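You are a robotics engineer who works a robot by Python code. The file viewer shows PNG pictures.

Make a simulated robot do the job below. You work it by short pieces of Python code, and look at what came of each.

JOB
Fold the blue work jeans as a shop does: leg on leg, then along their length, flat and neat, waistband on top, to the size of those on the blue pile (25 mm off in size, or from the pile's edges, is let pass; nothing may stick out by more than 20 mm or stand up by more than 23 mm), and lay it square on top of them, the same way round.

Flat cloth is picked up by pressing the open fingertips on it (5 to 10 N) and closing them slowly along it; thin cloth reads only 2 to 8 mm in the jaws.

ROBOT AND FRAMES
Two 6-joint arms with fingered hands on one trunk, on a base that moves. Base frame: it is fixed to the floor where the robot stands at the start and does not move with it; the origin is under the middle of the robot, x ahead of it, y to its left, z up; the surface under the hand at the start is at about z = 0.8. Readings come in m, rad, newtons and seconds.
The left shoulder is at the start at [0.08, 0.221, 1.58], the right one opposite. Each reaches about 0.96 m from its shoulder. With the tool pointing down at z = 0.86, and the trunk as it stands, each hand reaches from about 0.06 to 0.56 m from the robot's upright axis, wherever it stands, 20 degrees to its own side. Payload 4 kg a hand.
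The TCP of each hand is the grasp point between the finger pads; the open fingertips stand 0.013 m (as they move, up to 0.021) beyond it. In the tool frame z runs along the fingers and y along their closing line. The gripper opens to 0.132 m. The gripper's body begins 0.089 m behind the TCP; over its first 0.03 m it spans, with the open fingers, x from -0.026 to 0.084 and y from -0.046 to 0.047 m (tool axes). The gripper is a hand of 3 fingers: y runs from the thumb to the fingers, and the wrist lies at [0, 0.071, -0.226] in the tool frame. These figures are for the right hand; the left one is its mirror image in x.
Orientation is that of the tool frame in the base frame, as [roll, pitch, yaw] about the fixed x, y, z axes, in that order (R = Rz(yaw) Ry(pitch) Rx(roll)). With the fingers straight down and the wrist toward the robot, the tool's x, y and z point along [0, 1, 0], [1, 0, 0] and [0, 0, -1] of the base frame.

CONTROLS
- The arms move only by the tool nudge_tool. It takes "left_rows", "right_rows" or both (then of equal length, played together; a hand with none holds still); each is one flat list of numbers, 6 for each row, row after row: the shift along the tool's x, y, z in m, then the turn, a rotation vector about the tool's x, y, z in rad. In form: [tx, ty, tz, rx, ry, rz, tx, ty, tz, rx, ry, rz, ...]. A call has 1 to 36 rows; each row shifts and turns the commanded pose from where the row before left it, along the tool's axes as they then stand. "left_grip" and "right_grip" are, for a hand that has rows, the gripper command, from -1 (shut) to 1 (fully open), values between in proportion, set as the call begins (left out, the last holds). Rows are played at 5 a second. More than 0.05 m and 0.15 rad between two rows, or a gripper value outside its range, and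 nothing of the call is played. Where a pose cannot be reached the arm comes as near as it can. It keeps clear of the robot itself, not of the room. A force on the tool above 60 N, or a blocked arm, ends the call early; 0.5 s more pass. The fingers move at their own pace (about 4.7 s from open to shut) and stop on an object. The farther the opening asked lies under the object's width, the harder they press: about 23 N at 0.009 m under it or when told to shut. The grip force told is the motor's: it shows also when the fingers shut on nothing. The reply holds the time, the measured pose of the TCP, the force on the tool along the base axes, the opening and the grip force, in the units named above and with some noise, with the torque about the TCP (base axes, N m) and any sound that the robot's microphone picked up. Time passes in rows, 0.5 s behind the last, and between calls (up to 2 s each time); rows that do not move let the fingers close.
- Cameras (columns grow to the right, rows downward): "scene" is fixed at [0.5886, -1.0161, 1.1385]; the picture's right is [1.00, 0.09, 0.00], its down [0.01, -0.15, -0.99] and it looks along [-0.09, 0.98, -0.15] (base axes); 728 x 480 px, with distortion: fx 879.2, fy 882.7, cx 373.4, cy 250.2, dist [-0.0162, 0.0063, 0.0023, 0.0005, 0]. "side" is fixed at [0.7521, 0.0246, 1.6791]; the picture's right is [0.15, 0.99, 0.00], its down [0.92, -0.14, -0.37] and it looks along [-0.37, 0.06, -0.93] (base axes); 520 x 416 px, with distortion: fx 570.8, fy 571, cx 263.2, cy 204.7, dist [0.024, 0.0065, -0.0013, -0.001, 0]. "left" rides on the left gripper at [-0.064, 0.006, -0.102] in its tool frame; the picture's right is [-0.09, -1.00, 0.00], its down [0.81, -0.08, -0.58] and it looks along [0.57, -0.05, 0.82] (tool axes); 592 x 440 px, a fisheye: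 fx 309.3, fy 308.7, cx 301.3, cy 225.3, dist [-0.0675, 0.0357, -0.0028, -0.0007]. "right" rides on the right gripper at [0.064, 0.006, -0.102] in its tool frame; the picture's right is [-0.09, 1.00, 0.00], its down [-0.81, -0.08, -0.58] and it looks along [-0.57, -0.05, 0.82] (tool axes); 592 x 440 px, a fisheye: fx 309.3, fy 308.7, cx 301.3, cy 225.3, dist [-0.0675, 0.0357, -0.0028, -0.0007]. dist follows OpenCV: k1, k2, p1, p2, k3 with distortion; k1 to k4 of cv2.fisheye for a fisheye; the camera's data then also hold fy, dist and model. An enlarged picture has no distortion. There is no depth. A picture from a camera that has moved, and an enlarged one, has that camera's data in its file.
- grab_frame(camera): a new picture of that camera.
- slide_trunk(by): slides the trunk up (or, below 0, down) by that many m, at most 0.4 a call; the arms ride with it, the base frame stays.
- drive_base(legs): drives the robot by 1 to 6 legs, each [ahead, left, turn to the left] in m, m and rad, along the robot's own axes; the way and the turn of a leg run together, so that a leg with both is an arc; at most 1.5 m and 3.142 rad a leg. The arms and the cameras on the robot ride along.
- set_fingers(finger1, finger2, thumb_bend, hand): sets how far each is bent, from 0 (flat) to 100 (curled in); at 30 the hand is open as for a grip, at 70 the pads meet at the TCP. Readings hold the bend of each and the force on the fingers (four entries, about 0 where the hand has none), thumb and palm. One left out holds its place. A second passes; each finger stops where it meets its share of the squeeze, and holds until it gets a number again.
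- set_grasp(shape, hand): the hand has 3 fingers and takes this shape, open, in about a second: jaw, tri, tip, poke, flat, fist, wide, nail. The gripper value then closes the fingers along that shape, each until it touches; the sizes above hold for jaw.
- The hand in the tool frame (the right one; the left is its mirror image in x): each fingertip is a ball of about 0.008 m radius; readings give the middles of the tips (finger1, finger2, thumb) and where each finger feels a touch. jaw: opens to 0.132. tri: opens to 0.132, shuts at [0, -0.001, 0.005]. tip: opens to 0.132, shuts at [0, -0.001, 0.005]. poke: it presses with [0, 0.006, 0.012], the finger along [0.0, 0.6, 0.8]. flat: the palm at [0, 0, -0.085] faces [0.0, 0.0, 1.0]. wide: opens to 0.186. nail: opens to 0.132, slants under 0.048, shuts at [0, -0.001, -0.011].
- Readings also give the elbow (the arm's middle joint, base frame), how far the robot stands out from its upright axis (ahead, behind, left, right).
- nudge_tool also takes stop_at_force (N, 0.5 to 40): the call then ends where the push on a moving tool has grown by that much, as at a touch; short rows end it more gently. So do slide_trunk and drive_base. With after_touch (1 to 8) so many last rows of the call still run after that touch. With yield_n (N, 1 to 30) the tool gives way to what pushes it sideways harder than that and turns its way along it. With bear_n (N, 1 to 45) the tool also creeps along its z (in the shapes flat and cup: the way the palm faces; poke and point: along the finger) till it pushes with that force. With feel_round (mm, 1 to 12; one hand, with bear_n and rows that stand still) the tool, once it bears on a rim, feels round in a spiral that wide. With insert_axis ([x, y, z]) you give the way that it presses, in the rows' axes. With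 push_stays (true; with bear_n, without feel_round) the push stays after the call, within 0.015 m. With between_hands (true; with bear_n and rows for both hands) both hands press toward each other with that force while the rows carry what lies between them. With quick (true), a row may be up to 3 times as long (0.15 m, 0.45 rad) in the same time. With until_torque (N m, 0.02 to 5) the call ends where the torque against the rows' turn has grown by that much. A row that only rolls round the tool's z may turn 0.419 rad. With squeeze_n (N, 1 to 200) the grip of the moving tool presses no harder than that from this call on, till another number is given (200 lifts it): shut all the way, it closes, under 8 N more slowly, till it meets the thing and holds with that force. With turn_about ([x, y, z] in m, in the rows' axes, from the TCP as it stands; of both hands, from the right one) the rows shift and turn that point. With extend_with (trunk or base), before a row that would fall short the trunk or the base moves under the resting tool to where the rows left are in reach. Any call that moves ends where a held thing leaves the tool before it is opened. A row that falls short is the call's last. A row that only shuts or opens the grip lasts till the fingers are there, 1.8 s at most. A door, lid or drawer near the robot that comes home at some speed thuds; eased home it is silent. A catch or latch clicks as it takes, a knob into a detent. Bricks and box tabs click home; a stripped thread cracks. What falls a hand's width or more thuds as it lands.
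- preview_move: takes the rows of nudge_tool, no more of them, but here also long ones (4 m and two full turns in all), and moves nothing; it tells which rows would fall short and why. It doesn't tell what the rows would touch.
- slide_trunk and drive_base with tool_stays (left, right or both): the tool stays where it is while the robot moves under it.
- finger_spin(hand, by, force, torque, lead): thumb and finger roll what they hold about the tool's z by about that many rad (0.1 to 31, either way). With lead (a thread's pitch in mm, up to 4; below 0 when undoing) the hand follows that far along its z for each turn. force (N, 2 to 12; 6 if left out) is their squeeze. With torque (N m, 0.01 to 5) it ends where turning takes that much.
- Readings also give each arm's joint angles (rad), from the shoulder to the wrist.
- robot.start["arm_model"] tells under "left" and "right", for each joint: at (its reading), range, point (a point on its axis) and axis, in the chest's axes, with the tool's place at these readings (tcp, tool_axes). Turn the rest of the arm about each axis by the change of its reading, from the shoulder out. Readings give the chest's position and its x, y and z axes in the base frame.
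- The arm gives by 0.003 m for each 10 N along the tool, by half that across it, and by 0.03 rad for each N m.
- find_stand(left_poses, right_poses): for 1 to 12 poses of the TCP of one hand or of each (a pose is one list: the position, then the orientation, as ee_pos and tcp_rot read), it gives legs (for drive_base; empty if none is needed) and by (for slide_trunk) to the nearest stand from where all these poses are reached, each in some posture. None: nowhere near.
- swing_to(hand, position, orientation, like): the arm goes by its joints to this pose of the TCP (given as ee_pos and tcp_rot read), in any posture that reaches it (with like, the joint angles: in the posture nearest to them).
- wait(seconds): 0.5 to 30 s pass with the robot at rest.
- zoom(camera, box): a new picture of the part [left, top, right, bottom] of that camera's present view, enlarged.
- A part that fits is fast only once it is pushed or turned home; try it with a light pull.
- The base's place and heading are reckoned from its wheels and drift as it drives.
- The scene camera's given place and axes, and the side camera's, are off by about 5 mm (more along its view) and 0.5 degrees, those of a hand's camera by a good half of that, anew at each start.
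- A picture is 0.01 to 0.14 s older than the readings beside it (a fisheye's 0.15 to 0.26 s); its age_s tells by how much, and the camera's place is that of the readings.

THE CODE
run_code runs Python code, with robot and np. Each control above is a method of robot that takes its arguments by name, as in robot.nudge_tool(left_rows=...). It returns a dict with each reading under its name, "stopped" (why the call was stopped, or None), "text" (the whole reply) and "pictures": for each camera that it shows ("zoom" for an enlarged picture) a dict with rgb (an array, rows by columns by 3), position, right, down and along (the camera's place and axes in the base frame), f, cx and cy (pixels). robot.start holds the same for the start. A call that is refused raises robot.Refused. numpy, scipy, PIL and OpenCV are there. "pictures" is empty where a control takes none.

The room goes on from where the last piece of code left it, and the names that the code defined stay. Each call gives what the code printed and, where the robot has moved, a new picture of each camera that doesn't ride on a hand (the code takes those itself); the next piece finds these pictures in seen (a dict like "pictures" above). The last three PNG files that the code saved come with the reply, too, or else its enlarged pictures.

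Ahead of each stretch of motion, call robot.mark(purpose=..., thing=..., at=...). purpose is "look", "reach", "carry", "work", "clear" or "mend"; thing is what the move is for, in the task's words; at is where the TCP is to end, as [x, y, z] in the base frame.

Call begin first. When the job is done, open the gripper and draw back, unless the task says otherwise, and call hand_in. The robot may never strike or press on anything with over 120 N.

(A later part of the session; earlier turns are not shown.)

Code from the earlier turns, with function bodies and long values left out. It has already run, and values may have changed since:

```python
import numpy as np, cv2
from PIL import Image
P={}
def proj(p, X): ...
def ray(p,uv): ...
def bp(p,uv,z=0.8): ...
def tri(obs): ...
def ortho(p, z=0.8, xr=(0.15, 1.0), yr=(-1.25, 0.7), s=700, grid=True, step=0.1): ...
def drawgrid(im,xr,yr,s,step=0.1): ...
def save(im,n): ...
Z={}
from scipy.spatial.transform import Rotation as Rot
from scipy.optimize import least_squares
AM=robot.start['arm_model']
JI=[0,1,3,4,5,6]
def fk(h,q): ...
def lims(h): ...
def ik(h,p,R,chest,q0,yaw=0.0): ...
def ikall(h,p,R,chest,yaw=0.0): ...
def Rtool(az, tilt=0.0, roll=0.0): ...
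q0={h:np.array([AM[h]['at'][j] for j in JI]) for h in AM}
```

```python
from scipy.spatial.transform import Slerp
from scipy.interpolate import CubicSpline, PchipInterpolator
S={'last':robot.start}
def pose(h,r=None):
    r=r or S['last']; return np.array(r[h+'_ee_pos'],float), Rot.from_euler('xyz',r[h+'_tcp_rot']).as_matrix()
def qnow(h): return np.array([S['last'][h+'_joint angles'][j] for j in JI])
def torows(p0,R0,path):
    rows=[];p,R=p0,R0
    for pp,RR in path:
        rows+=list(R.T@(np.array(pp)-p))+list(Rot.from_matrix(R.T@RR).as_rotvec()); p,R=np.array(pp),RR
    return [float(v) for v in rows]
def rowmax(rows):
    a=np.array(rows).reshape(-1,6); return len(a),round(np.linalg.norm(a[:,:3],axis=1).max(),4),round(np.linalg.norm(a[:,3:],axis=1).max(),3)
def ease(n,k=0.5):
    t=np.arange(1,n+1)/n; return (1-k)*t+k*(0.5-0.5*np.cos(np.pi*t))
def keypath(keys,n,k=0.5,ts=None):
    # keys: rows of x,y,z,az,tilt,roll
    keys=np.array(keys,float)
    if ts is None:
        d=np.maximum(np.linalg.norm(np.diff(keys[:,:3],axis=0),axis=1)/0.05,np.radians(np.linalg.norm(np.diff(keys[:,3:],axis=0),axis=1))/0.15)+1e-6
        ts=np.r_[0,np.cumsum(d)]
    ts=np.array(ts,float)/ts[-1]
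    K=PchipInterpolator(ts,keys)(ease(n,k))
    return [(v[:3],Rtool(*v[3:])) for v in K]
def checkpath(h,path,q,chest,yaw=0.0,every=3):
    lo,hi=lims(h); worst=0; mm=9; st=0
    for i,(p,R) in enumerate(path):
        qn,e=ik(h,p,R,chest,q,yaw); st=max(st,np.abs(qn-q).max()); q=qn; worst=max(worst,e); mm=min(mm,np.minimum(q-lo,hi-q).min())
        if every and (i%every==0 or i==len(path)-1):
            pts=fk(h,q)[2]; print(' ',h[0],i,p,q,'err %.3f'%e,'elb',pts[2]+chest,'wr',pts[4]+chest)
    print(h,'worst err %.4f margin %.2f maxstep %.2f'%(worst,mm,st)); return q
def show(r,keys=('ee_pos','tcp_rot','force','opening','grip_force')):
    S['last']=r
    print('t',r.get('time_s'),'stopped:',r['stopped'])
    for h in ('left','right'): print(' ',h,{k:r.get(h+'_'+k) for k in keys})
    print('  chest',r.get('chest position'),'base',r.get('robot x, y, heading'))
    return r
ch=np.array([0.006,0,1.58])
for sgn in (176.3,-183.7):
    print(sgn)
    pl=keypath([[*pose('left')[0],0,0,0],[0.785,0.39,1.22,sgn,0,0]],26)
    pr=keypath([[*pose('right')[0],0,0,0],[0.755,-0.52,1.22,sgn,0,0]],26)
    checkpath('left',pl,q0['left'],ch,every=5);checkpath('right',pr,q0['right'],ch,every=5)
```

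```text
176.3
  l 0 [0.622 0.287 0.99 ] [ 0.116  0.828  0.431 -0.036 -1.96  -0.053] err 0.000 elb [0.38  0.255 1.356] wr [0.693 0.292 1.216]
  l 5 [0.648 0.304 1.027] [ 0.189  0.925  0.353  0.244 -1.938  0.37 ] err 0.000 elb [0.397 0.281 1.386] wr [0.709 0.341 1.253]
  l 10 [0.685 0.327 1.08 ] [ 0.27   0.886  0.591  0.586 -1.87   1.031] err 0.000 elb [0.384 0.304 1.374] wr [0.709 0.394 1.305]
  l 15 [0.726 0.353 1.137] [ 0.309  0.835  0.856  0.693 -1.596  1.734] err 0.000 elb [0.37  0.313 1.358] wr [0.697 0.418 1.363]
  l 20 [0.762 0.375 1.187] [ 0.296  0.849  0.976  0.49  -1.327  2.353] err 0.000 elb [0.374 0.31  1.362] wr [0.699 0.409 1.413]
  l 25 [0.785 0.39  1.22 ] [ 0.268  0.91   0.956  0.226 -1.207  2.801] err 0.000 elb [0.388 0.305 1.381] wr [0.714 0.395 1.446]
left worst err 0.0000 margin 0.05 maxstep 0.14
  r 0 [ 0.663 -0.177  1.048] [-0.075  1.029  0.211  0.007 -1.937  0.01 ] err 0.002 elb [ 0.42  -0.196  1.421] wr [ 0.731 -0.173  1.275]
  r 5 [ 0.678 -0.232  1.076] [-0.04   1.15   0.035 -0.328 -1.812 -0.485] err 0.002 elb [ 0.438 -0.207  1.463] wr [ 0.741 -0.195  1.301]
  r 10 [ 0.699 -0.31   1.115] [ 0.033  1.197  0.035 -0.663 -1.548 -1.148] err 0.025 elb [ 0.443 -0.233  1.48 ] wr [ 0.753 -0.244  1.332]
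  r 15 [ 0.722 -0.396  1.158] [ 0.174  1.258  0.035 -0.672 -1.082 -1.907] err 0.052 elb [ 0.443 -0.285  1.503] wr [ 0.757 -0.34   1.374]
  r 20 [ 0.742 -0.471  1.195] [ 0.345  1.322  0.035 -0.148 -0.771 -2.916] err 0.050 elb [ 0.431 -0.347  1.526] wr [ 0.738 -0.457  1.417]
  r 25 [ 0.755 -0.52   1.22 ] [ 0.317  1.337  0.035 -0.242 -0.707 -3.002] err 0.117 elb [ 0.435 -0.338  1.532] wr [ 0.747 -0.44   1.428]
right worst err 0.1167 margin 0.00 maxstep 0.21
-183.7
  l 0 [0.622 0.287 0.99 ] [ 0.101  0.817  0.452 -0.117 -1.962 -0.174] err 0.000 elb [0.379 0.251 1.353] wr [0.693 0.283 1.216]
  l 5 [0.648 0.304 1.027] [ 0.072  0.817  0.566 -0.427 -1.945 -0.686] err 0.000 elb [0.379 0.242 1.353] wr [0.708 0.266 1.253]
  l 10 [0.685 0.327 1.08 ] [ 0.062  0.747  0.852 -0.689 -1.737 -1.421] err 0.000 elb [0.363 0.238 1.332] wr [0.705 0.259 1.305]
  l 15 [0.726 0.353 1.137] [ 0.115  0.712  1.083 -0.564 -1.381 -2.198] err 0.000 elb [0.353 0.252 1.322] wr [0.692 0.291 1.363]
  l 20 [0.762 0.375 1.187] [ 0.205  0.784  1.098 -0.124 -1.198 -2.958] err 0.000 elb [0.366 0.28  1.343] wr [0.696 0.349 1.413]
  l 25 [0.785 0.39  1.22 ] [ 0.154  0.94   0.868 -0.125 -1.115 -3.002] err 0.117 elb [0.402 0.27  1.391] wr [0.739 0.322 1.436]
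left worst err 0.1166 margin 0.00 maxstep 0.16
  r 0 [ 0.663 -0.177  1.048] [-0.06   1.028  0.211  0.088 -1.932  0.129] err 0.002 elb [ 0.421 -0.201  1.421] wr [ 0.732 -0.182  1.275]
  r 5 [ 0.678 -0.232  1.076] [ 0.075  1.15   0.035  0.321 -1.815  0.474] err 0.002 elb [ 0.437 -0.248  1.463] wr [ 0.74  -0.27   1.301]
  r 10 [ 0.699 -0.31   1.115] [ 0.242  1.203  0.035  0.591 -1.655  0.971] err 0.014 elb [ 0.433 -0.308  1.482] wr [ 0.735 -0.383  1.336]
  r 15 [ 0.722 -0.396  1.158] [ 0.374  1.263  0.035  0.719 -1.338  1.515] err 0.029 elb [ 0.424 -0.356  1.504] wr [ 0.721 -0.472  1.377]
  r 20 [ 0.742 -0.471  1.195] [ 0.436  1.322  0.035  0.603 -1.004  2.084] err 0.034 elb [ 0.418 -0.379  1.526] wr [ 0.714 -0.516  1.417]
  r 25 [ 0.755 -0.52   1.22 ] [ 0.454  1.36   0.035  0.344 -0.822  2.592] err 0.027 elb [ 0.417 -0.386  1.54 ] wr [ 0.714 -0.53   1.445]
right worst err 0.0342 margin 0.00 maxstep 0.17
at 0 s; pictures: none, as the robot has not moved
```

```python
_lims=lims
def lims(h):
    lo,hi=_lims(h); lo=lo.copy(); lo[2]=0.22; return lo,hi
WR=np.array([0,0.071,-0.226])
def wristpath(keys,n,k=0.5,ts=None):
    kk=[np.r_[np.array(v[:3])+Rtool(*v[3:])@WR,v[3:]] for v in keys]
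    return [(p-R@WR,R) for p,R in keypath(kk,n,k,ts)]
pl=wristpath([[*pose('left')[0],0,0,0],[0.775,0.39,1.20,176.3,0,0]],27)
pr=wristpath([[*pose('right')[0],0,0,0],[0.69,-0.36,1.15,-92,0,0],[0.745,-0.52,1.20,-183.7,0,0]],27,ts=[0,1,2])
ql=checkpath('left',pl,q0['left'],ch,every=5);qr=checkpath('right',pr,q0['right'],ch,every=5)
rl=torows(*pose('left'),pl); rr=torows(*pose('right'),pr); print(rowmax(rl),rowmax(rr))
print(robot.preview_move(left_rows=rl,right_rows=rr)['text'])
ch2=np.array([0.006,0,1.23])
for tilt in (-30,-45):
    fl=keypath([[0.755,0.39,0.81,176.3,0,0],[0.575,0.40,0.99,176.3,tilt/2,0],[0.39,0.415,0.82,176.3,tilt,0]],16)
    fr=keypath([[0.725,-0.52,0.81,176.3,0,0],[0.51,-0.51,1.02,176.3,tilt/2,0],[0.29,-0.495,0.82,176.3,tilt,0]],16)
    checkpath('left',fl,ql,ch2);checkpath('right',fr,qr,ch2)
```

```text
l 0 [0.619 0.283 0.99 ] [ 0.109  0.795  0.492 -0.033 -1.989 -0.05 ] err 0.000 elb [0.373 0.253 1.346] wr [0.69  0.287 1.215]
  l 5 [0.631 0.268 1.022] [ 0.135  0.82   0.527  0.271 -2.007  0.42 ] err 0.009 elb [0.378 0.261 1.354] wr [0.701 0.304 1.242]
  l 10 [0.668 0.261 1.067] [ 0.171  0.742  0.826  0.616 -1.924  1.118] err 0.000 elb [0.358 0.268 1.331] wr [0.695 0.327 1.293]
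  l 15 [0.722 0.286 1.118] [ 0.21   0.768  0.925  0.692 -1.591  1.744] err 0.000 elb [0.362 0.281 1.338] wr [0.699 0.353 1.344]
  l 20 [0.761 0.337 1.164] [ 0.245  0.812  0.975  0.513 -1.313  2.3  ] err 0.000 elb [0.37  0.293 1.351] wr [0.702 0.376 1.389]
  l 25 [0.774 0.383 1.196] [ 0.269  0.853  0.992  0.268 -1.203  2.733] err 0.000 elb [0.377 0.302 1.364] wr [0.704 0.392 1.421]
  l 26 [0.775 0.39  1.2  ] [ 0.272  0.859  0.993  0.23  -1.196  2.794] err 0.000 elb [0.378 0.303 1.366] wr [0.704 0.395 1.426]
left worst err 0.0087 margin 0.00 maxstep 0.15
  r 0 [ 0.659 -0.179  1.05 ] [-0.058  0.964  0.346  0.087 -2.007  0.131] err 0.000 elb [ 0.41  -0.202  1.399] wr [ 0.73  -0.184  1.275]
  r 5 [ 0.652 -0.245  1.087] [ 0.094  1.021  0.309  0.312 -2.007  0.487] err 0.024 elb [ 0.419 -0.253  1.418] wr [ 0.741 -0.284  1.301]
  r 10 [ 0.67  -0.325  1.131] [ 0.266  0.838  0.81   0.625 -2.007  1.143] err 0.016 elb [ 0.374 -0.301  1.359] wr [ 0.706 -0.392  1.348]
  r 15 [ 0.711 -0.395  1.165] [ 0.378  0.843  0.925  0.703 -1.701  1.727] err 0.000 elb [ 0.364 -0.334  1.36 ] wr [ 0.683 -0.46   1.391]
  r 20 [ 0.739 -0.47   1.189] [ 0.441  0.897  0.889  0.548 -1.354  2.223] err 0.000 elb [ 0.367 -0.356  1.377] wr [ 0.676 -0.502  1.414]
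  r 25 [ 0.745 -0.515  1.199] [ 0.459  0.918  0.879  0.312 -1.174  2.654] err 0.000 elb [ 0.368 -0.364  1.384] wr [ 0.674 -0.515  1.425]
  r 26 [ 0.745 -0.52   1.2  ] [ 0.46   0.919  0.88   0.272 -1.158  2.72 ] err 0.000 elb [ 0.368 -0.364  1.384] wr [ 0.674 -0.515  1.426]
right worst err 0.0293 margin 0.00 maxstep 0.16
(27, np.float64(0.0166), np.float64(0.146)) (27, np.float64(0.019), np.float64(0.153))
left hand would fall short: row 2, 3, 4, 5, 6, 7, 8, 9, 10 (row 2: joint 5 at its end (1 is at the shoulder); short by 0.007 m and 0.07 rad; another posture of the arm reaches the last pose; with extend_with the robot looks for a place from which the rows are in reach)
right hand would fall short: row 1, 2, 3, 4, 5, 6, 7, 8, 9, 10, 11, 12, 13, 14, 15 (row 1: joint 5 at its end (1 is at the shoulder); short by 0.009 m and 0.052 rad; another posture of the arm reaches the last pose; with extend_with the robot looks for a place from which the rows are in reach)
left fingertips at the last pose, as now bent (base frame): [[0.699, 0.406, 1.197], [0.697, 0.382, 1.197], [0.847, 0.385, 1.198]]
right fingertips at the last pose, as now bent (base frame): [[0.666, -0.528, 1.197], [0.667, -0.504, 1.197], [0.815, -0.525, 1.199]]
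  l 0 [0.742 0.391 0.835] [ 0.29   0.729  1.189  0.242 -1.245  2.79 ] err 0.000 elb [0.347 0.3   0.977] wr [0.668 0.395 1.059]
  l 3 [0.685 0.393 0.923] [ 0.337  0.636  1.621  0.284 -1.504  2.834] err 0.000 elb [0.32  0.304 0.952] wr [0.592 0.399 1.141]
  l 6 [0.605 0.398 0.985] [ 0.427  0.534  2.009  0.385 -1.684  2.871] err 0.000 elb [0.285 0.313 0.928] wr [0.488 0.406 1.19 ]
  l 9 [0.518 0.404 0.974] [ 0.578  0.305  2.312  0.545 -1.665  2.836] err 0.000 elb [0.206 0.302 0.885] wr [0.376 0.413 1.162]
  l 12 [0.441 0.41  0.901] [ 0.789 -0.058  2.425  0.764 -1.447  2.583] err 0.000 elb [0.093 0.232 0.854] wr [0.28  0.421 1.073]
  l 15 [0.39  0.415 0.82 ] [ 0.988 -0.306  2.338  1.007 -1.305  2.204] err 0.000 elb [0.039 0.156 0.861] wr [0.216 0.426 0.98 ]
left worst err 0.0000 margin 0.13 maxstep 0.20
  r 0 [ 0.71  -0.519  0.839] [ 0.486  0.779  1.109  0.287 -1.233  2.716] err 0.000 elb [ 0.338 -0.357  0.991] wr [ 0.635 -0.515  1.063]
  r 3 [ 0.641 -0.517  0.943] [ 0.554  0.683  1.6    0.343 -1.549  2.777] err 0.000 elb [ 0.307 -0.361  0.964] wr [ 0.548 -0.511  1.16 ]
  r 6 [ 0.546 -0.512  1.014] [ 0.682  0.599  2.012  0.486 -1.773  2.837] err 0.000 elb [ 0.269 -0.374  0.943] wr [ 0.428 -0.504  1.219]
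  r 9 [ 0.442 -0.506  1.001] [ 0.897  0.374  2.328  0.71  -1.785  2.813] err 0.000 elb [ 0.189 -0.356  0.896] wr [ 0.3   -0.497  1.189]
  r 12 [ 0.351 -0.5    0.915] [ 1.186 -0.01   2.429  0.964 -1.618  2.502] err 0.000 elb [ 0.094 -0.253  0.855] wr [ 0.189 -0.489  1.087]
  r 15 [ 0.29  -0.495  0.82 ] [ 1.436 -0.252  2.297  1.168 -1.563  2.081] err 0.000 elb [ 0.074 -0.165  0.858] wr [ 0.116 -0.484  0.98 ]
right worst err 0.0000 margin 0.14 maxstep 0.23
  l 0 [0.742 0.391 0.835] [ 0.291  0.722  1.199  0.246 -1.24   2.789] err 0.000 elb [0.346 0.3   0.975] wr [0.665 0.396 1.058]
  l 3 [0.685 0.393 0.923] [ 0.345  0.606  1.66   0.305 -1.465  2.83 ] err 0.000 elb [0.311 0.303 0.945] wr [0.581 0.4   1.136]
  l 6 [0.605 0.398 0.985] [ 0.45   0.471  2.07   0.434 -1.582  2.86 ] err 0.000 elb [0.265 0.309 0.914] wr [0.466 0.407 1.176]
  l 9 [0.518 0.404 0.974] [ 0.633  0.193  2.365  0.648 -1.471  2.778] err 0.000 elb [0.169 0.285 0.87 ] wr [0.346 0.415 1.135]
  l 12 [0.441 0.41  0.901] [ 0.888 -0.193  2.412  1.011 -1.231  2.382] err 0.000 elb [0.06  0.194 0.855] wr [0.245 0.423 1.032]
  l 15 [0.39  0.415 0.82 ] [ 1.123 -0.392  2.248  1.366 -1.233  1.909] err 0.000 elb [0.034 0.123 0.869] wr [0.181 0.428 0.93 ]
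left worst err 0.0000 margin 0.14 maxstep 0.21
  r 0 [ 0.71  -0.519  0.839] [ 0.488  0.773  1.119  0.292 -1.229  2.715] err 0.000 elb [ 0.336 -0.357  0.989] wr [ 0.633 -0.514  1.062]
  r 3 [ 0.641 -0.517  0.943] [ 0.564  0.653  1.638  0.367 -1.512  2.773] err 0.000 elb [ 0.299 -0.359  0.957] wr [ 0.537 -0.51   1.155]
  r 6 [ 0.546 -0.512  1.014] [ 0.712  0.54   2.071  0.543 -1.676  2.829] err 0.000 elb [ 0.252 -0.368  0.929] wr [ 0.406 -0.503  1.205]
  r 9 [ 0.442 -0.506  1.001] [ 0.965  0.269  2.376  0.823 -1.604  2.758] err 0.000 elb [ 0.159 -0.333  0.879] wr [ 0.27  -0.495  1.162]
  r 12 [ 0.351 -0.5    0.915] [ 1.299 -0.126  2.401  1.199 -1.451  2.33 ] err 0.000 elb [ 0.079 -0.212  0.854] wr [ 0.155 -0.487  1.046]
  r 15 [ 0.29  -0.495  0.82 ] [ 1.571 -0.307  2.188  1.464 -1.538  1.885] err 0.000 elb [ 0.081 -0.144  0.861] wr [ 0.081 -0.481  0.93 ]
right worst err 0.0000 margin 0.13 maxstep 0.24
at 0 s; pictures: scene, side
```

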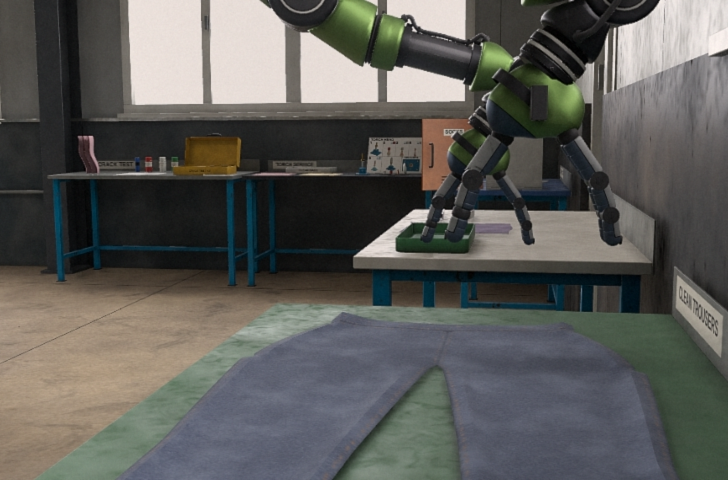

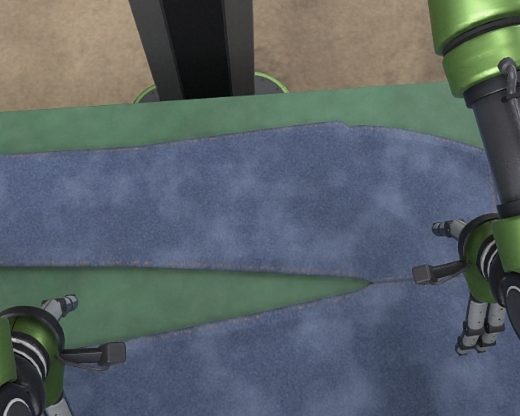

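```python
def chest(): return np.array(S['last']['chest position'],float)
def chestR(): return np.array(S['last']['chest axes'],float).T
def jointpath(h,qs,n,pe,Re,k=0.5,ts=None):
    # joint-space path through qs, corrected so that it starts at the present pose and ends at (pe,Re)
    qs=np.array(qs); ts=np.linspace(0,1,len(qs)) if ts is None else np.array(ts,float)/ts[-1]
    f=PchipInterpolator(ts,qs); c=chest(); Rc=chestR(); p0,R0=pose(h)
    def W(q):
        p,R,_=fk(h,q); return c+Rc@p, Rc@Rot.from_matrix(R).as_matrix()
    pa,Ra=W(qs[0]); pb,Rb=W(qs[-1])
    da,db=p0-pa,np.array(pe)-pb; wa=Rot.from_matrix(R0@Ra.T).as_rotvec(); wb=Rot.from_matrix(Re@Rb.T).as_rotvec()
    out=[]
    for t in ease(n,k):
        p,R=W(f(t)); out.append((p+(1-t)*da+t*db, Rot.from_rotvec((1-t)*wa+t*wb).as_matrix()@R))
    return out
def gv(w): return float(np.clip(w/0.066-1,-1,1))
GL=(np.array([0.775,0.39,1.16]),Rtool(176.3)); GR=(np.array([0.745,-0.515,1.16]),Rtool(176.3))
qL,e1=ik('left',*GL,chest(),ql); qR,e2=ik('right',*GR,chest(),qr); print(qL,e1,qR,e2)
pl=jointpath('left',[q0['left'],qL],28,*GL,k=0.3); pr=jointpath('right',[q0['right'],qR],28,*GR,k=0.3)
rl=torows(*pose('left'),pl); rr=torows(*pose('right'),pr); print(rowmax(rl),rowmax(rr))
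for i in range(0,28,3): print(i,pl[i][0],pr[i][0],pr[i][1]@np.array([-.57,-.05,.82]))
pv=robot.preview_move(left_rows=rl,right_rows=rr)['text']; print(pv)
```

```text
[ 0.271  0.838  0.917  0.239 -1.101  2.77 ] 1.7469505534168373e-11 [ 0.454  0.896  0.808  0.281 -1.065  2.697] 8.203131995238153e-11
(28, np.float64(0.0149), np.float64(0.139)) (28, np.float64(0.0193), np.float64(0.142))
0 [0.628 0.293 0.988] [ 0.67  -0.182  1.045] [-0.064 -0.594 -0.801]
3 [0.656 0.322 0.999] [ 0.697 -0.225  1.051] [-0.137 -0.654 -0.743]
6 [0.681 0.353 1.017] [ 0.718 -0.276  1.061] [-0.261 -0.668 -0.697]
9 [0.699 0.383 1.04 ] [ 0.73  -0.33   1.076] [-0.415 -0.6   -0.683]
12 [0.709 0.407 1.064] [ 0.733 -0.381  1.092] [-0.546 -0.435 -0.716]
15 [0.715 0.419 1.086] [ 0.73  -0.424  1.106] [-0.592 -0.194 -0.782]
18 [0.723 0.42  1.104] [ 0.727 -0.456  1.119] [-0.522  0.072 -0.85 ]
21 [0.736 0.412 1.122] [ 0.729 -0.48   1.131] [-0.352  0.305 -0.885]
24 [0.755 0.401 1.14 ] [ 0.736 -0.499  1.145] [-0.131  0.471 -0.872]
27 [0.775 0.39  1.16 ] [ 0.745 -0.515  1.16 ] [ 0.087  0.566 -0.82 ]
every row is in reach
left fingertips at the last pose, as now bent (base frame): [[0.699, 0.406, 1.157], [0.698, 0.382, 1.157], [0.847, 0.385, 1.158]]
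right fingertips at the last pose, as now bent (base frame): [[0.666, -0.523, 1.157], [0.668, -0.499, 1.157], [0.816, -0.521, 1.159]]
at 0 s; pictures: scene, side
```

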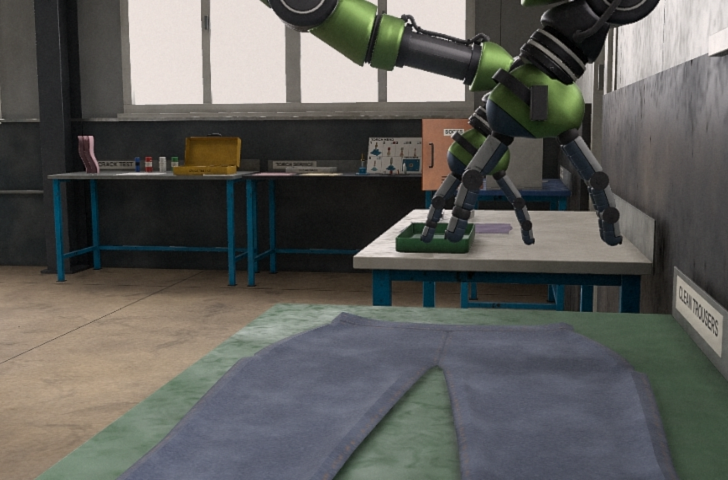

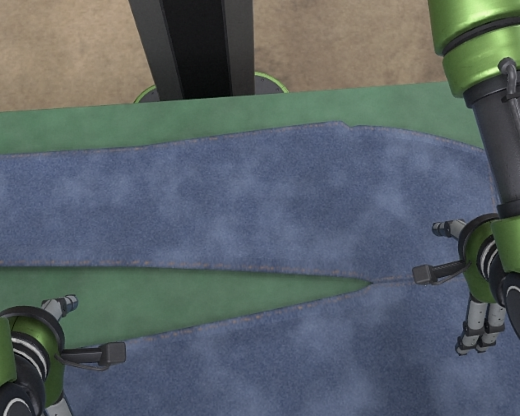

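```python
def camat(h,p,R):
    c=P[h]; p0,R0=pose(h,robot.start); T=R@R0.T
    d=dict(c); d['position']=p+T@(c['position']-p0)
    for k in ('right','down','along'): d[k]=T@c[k]
    return d
pile0=np.array([(0.45,-0.72,.86),(0.78,-0.62,.86),(0.85,-0.9,.86),(0.5,-1.0,.86)])
for i in (4,6,8,10): print(i,proj(camat('right',*pr[i]),pile0).round().tolist())
PIC={}
def snap(tag,cams=('left','right'),sv=True):
    ims=[]
    for c in cams:
        PIC[tag,c]=robot.grab_frame(camera=c)['pictures'][c]; ims.append(PIC[tag,c]['rgb'])
    if sv:
        for c,im in zip(cams,ims): Image.fromarray(im).resize((im.shape[1]*2,im.shape[0]*2),Image.LANCZOS).save(f'{tag}_{c}.png')
robot.mark(purpose='reach',thing='blue work jeans, far leg at hip and hem',at=[0.745,-0.515,1.16])
n1=8
r=show(robot.nudge_tool(left_rows=rl[:6*n1],right_rows=rr[:6*n1]))
snap('p1')
```

```text
4 [[284.0, 349.0], [417.0, 255.0], [457.0, 297.0], [348.0, 367.0]]
6 [[309.0, 328.0], [420.0, 205.0], [476.0, 242.0], [381.0, 333.0]]
8 [[335.0, 303.0], [414.0, 154.0], [487.0, 180.0], [414.0, 293.0]]
10 [[362.0, 274.0], [397.0, 105.0], [487.0, 113.0], [443.0, 245.0]]
t 2.9 stopped: None
  left {'ee_pos': [0.6855, 0.3635, 1.0259], 'tcp_rot': [2.732, -0.196, 2.313], 'force': [-0.9, -0.2, -1.0], 'opening': 0.1318, 'grip_force': 0.0}
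  right {'ee_pos': [0.7221, -0.2945, 1.0663], 'tcp_rot': [2.786, 0.154, 0.79], 'force': [0.3, 0.7, 0.8], 'opening': 0.1318, 'grip_force': 0.1}
  chest [0.0062, 0.0002, 1.5798] base [0.001, -0.0006, 0.0]
at 3 s; pictures: scene, side, p1_left.png, p1_right.png
```

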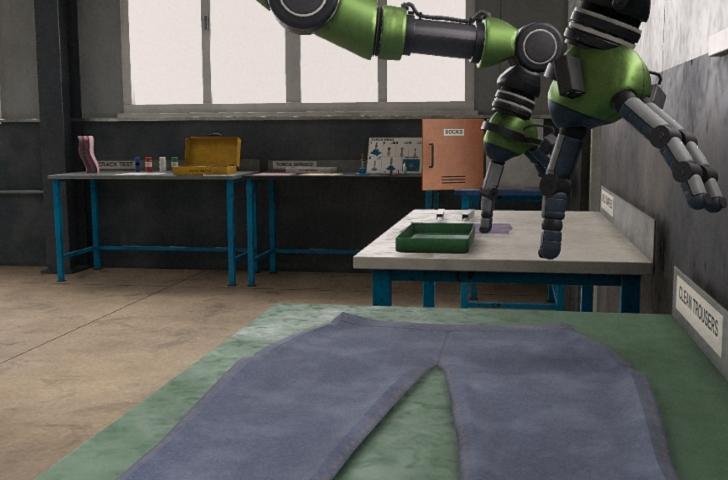

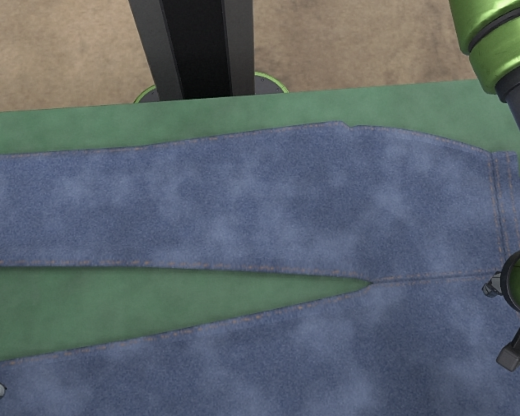

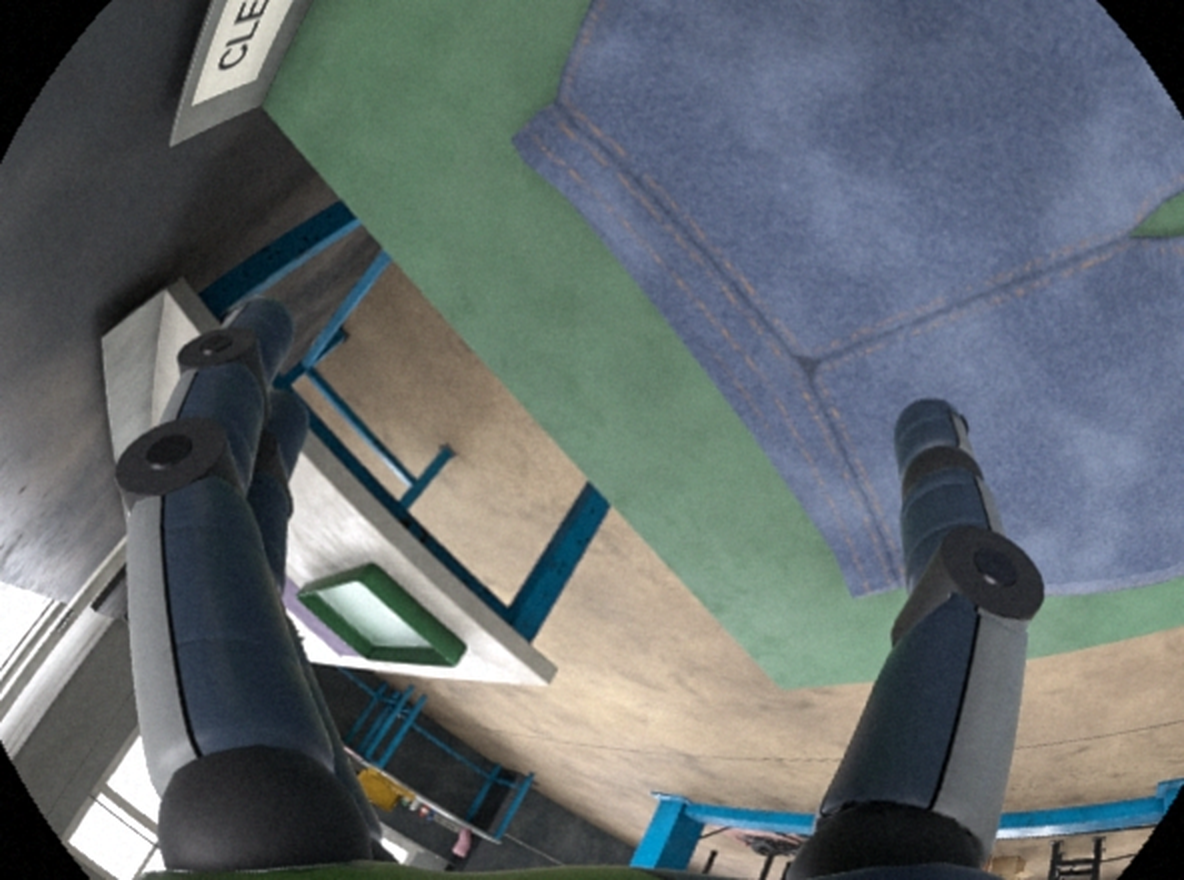

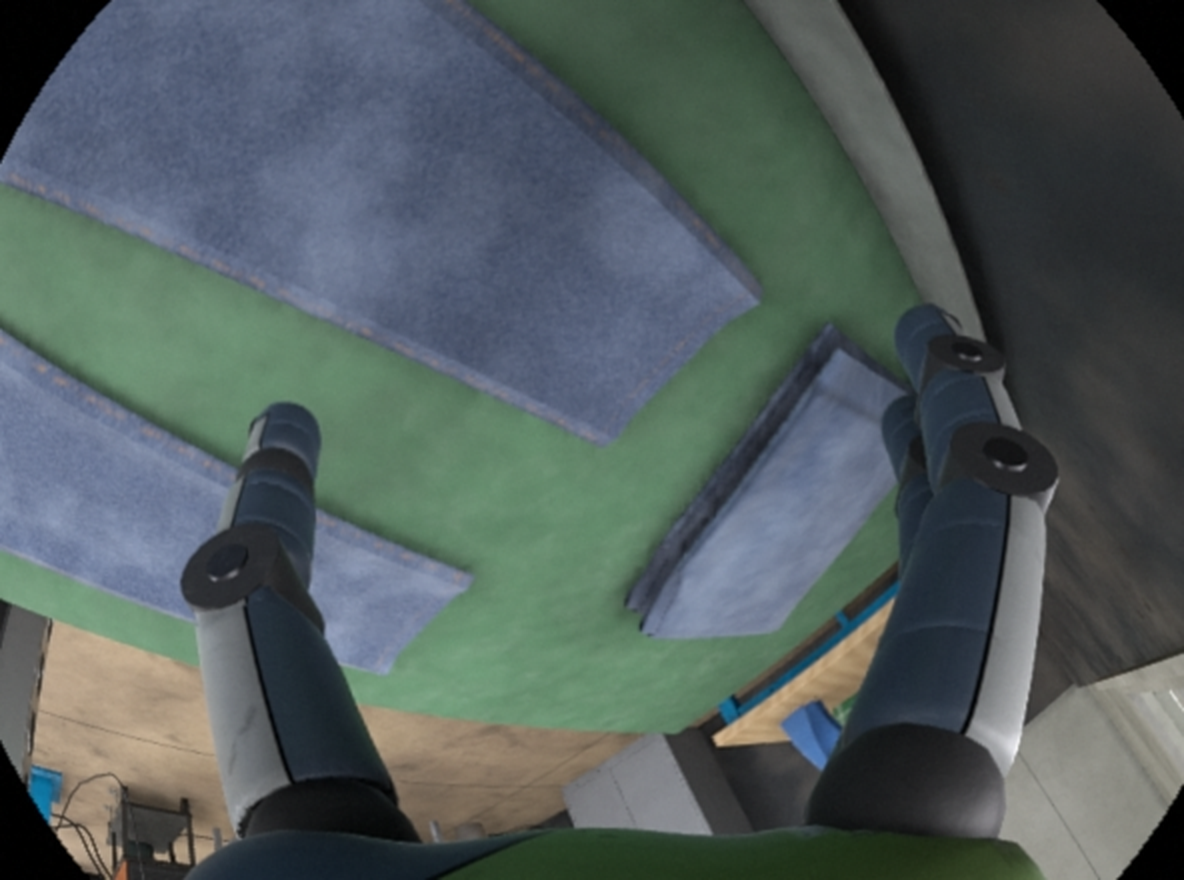

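```python
Z['pile2']=robot.zoom(camera='right',box=[300,150,480,330])['pictures']['zoom']
save(Z['pile2']['rgb'],'pile2.png')
L0,L1,R0_,R1=P['left'],PIC['p1','left'],P['right'],PIC['p1','right']
print('waist mid',tri([(L0,(654/2,471/2)),(L1,(808/2,366/2))]))
print('crotch',tri([(L0,(742/2,103/2)),(L1,(1135/2,235/2))]))
print('near waist corner',tri([(L0,(900/2,582/2)),(L1,(853/2,598/2))]))
print('far waist corner',tri([(L0,(322/2,513/2)),(L1,(513/2,140/2))]))
print('far hem outer',tri([(R0_,(766/2,636/2)),(R1,(761/2,301/2))]))
print('far hem inner',tri([(R0_,(579/2,638/2)),(R1,(608/2,444/2))]))
print('near hem inner',tri([(R0_,(388/2,632/2)),(R1,(472/2,580/2))]))
print('near hem outer',bp(R1,(388/2,673/2),0.805))
print('pile top far-left',tri([(R0_,(776/2,701/2)),(R1,(838/2,348/2))]))
print('pile low far-left',tri([(R0_,(781/2,679/2)),(R1,(829/2,324/2))]))
print('pile top near-left',tri([(R0_,(455/2,766/2)),(R1,(642/2,630/2))]))
robot.mark(purpose='reach',thing='blue work jeans, far leg at hip and hem',at=[0.745,-0.515,1.16])
r=show(robot.nudge_tool(left_rows=rl[6*n1:],right_rows=rr[6*n1:],left_grip=gv(0.065),right_grip=gv(0.065)))
snap('p2')
```

```text
waist mid (array([0.574, 0.432, 0.803]), [0.001086718961077275, 0.0010867189610773984])
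crotch (array([0.563, 0.223, 0.812]), [0.00010734455881565581, 0.00010734455881567149])
near waist corner (array([0.38 , 0.507, 0.815]), [0.0003265276952101742, 0.0003265276952099383])
far waist corner (array([0.785, 0.481, 0.807]), [0.0012637531534528616, 0.0012637531534528438])
far hem outer (array([ 0.771, -0.552,  0.821]), [0.0010643645862304732, 0.0010643645862307405])
far hem inner (array([ 0.605, -0.544,  0.811]), [0.00015661761375047157, 0.00015661761375031634])
near hem inner (array([ 0.427, -0.529,  0.813]), [0.0005190454879764752, 0.0005190454879763782])
near hem outer [[ 0.241 -0.535  0.805]]
pile top far-left (array([ 0.788, -0.636,  0.842]), [4.2815487078825524e-05, 4.281548707872394e-05])
pile low far-left (array([ 0.8  , -0.643,  0.811]), [1.67068617458365e-05, 1.670686174560861e-05])
pile top near-left (array([ 0.444, -0.727,  0.854]), [0.002891623587804929, 0.002891623587804749])
t 8.2 stopped: None
  left {'ee_pos': [0.7716, 0.3887, 1.1627], 'tcp_rot': [-3.14, 0.002, -1.632], 'force': [-0.5, 0.1, -0.4], 'opening': 0.0646, 'grip_force': 0.1}
  right {'ee_pos': [0.7407, -0.5156, 1.1624], 'tcp_rot': [3.142, 0.0, -1.632], 'force': [0.2, 0.5, -0.7], 'opening': 0.064, 'grip_force': 0.1}
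  chest [0.0061, -0.0006, 1.5798] base [0.001, -0.0006, 0.0]
at 8 s; pictures: scene, side, pile2.png, p2_left.png, p2_right.png
```

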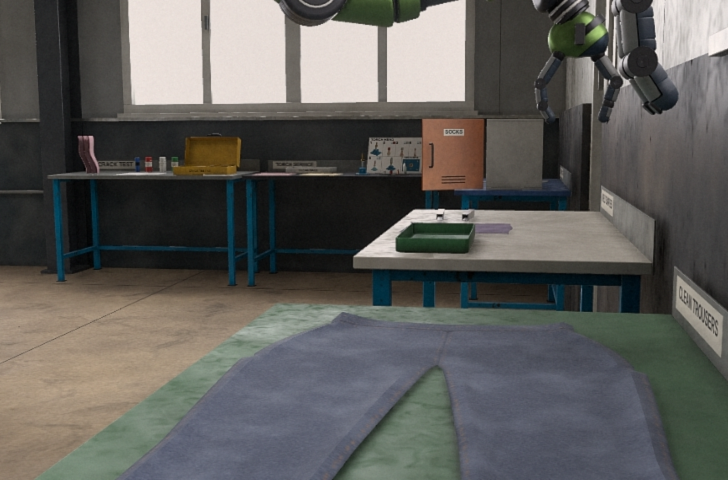

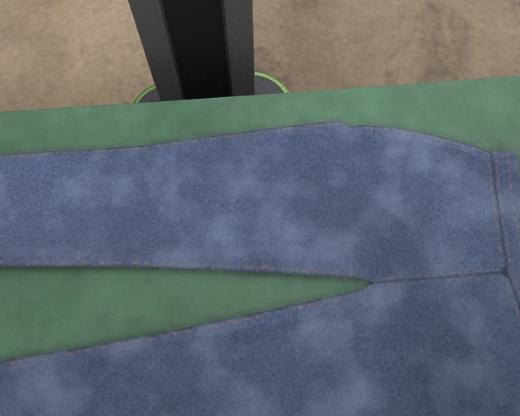

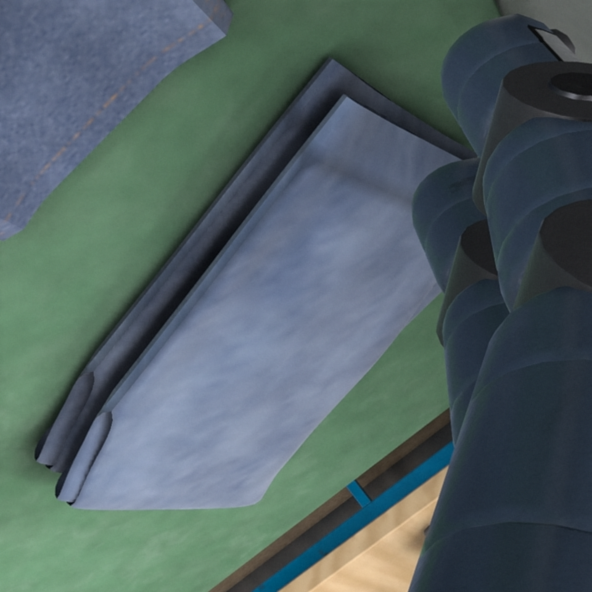

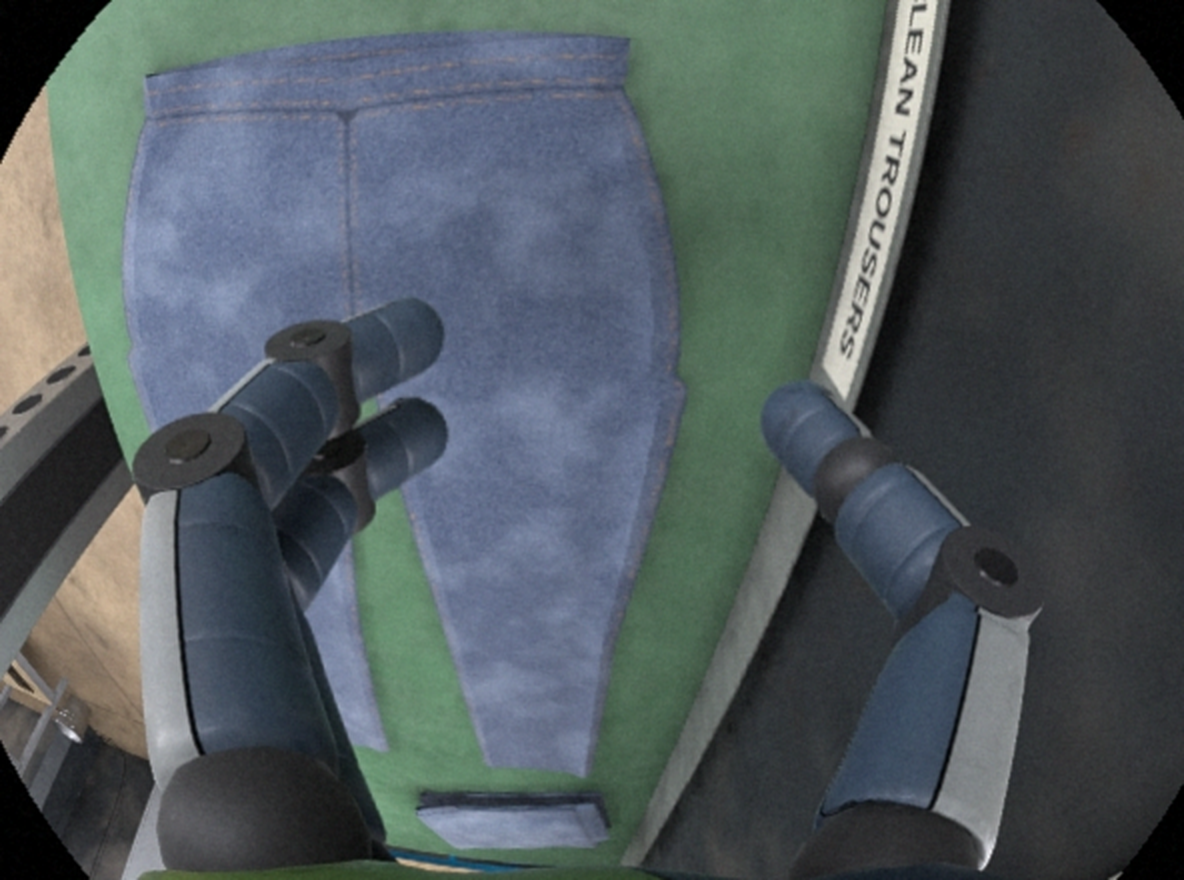

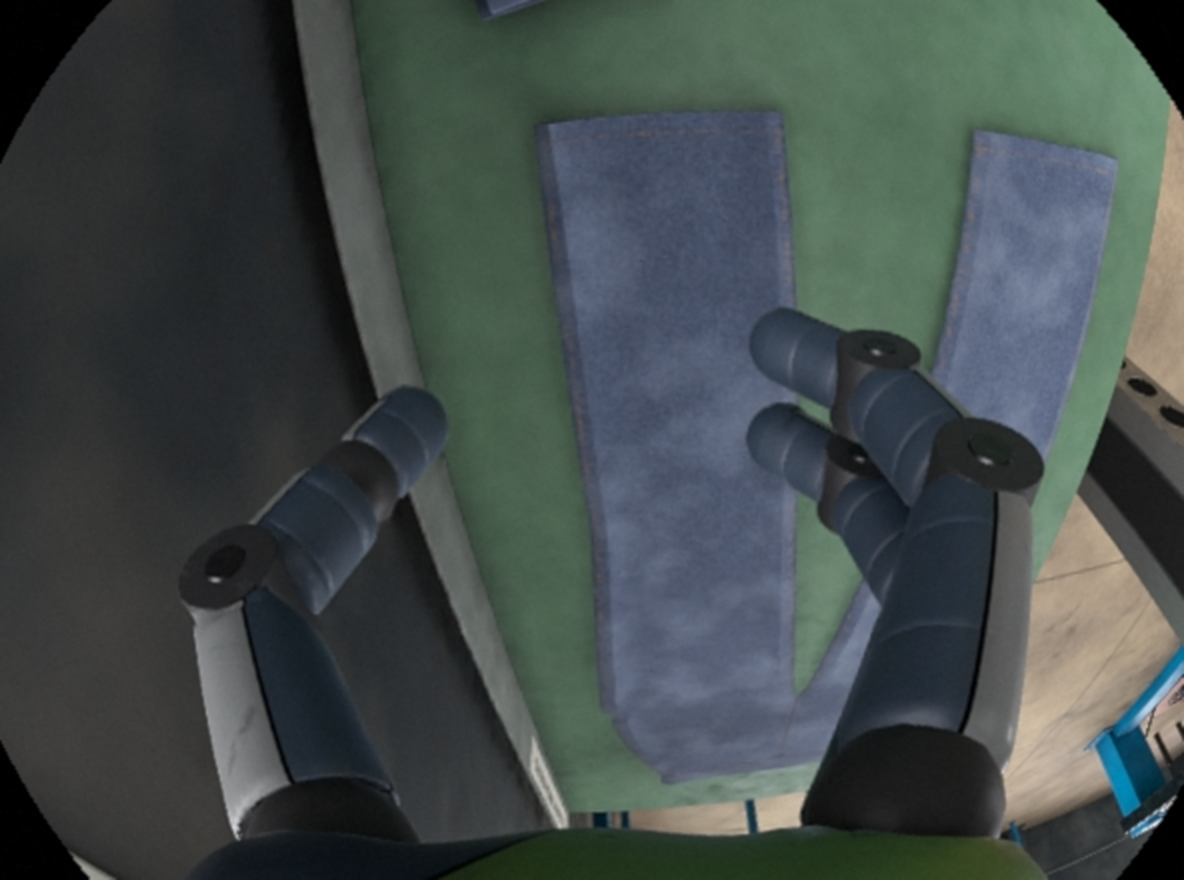

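```python
def both(tag,z=0.805,xr=(0.15,0.95),yr=(-0.8,0.65),s=900,split=-0.03,step=0.05):
    a=ortho(PIC[tag,'left'],z,xr,yr,s,grid=False); b=ortho(PIC[tag,'right'],z,xr,yr,s,grid=False)
    c=int((yr[1]-split)*s); a[:,c:]=b[:,c:]; return drawgrid(a,xr,yr,s,step)
save(both('p2'),'a.png')
robot.mark(purpose='reach',thing='blue work jeans, far leg at hip and hem',at=[0.741,-0.516,0.882])
r=show(robot.slide_trunk(by=-0.28),keys=('ee_pos','tcp_rot','force','opening','fingertips','joint angles','elbow'))
snap('p3',sv=False)
save(np.hstack([ortho(PIC['p3','left'],0.806,(0.68,0.92),(0.27,0.5),2500,step=0.02),ortho(PIC['p3','right'],0.806,(0.64,0.88),(-0.6,-0.37),2500,step=0.02)]),'b.png')
save(np.hstack([PIC['p3','left']['rgb'],PIC['p3','right']['rgb']]),'c.png')
```

```text
t 12.3 stopped: None
  left {'ee_pos': [0.7712, 0.3887, 0.8834], 'tcp_rot': [-3.14, 0.002, -1.632], 'force': [-0.3, -0.4, 0.6], 'opening': 0.0646, 'fingertips': [[-0.0114, 0.0395, 0.0053], [0.0119, 0.0395, 0.005], [0.0001, -0.0421, 0.0045]], 'joint angles': [0.272, 0.812, 0.0, 0.991, 0.234, -1.138, 2.782], 'elbow': [0.367, 0.301, 1.07]}
  right {'ee_pos': [0.7397, -0.5159, 0.8833], 'tcp_rot': [3.142, 0.002, -1.632], 'force': [0.0, 0.3, 0.2], 'opening': 0.064, 'fingertips': [[0.0118, 0.0405, 0.0044], [-0.0118, 0.0397, 0.005], [-0.0006, -0.0409, 0.0042]], 'joint angles': [0.461, 0.866, 0.0, 0.89, 0.284, -1.112, 2.7], 'elbow': [0.358, -0.359, 1.086]}
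  chest [0.0048, -0.0005, 1.3001] base [0.001, -0.0006, 0.0]
at 12 s; pictures: scene, side, a.png, b.png, c.png
```

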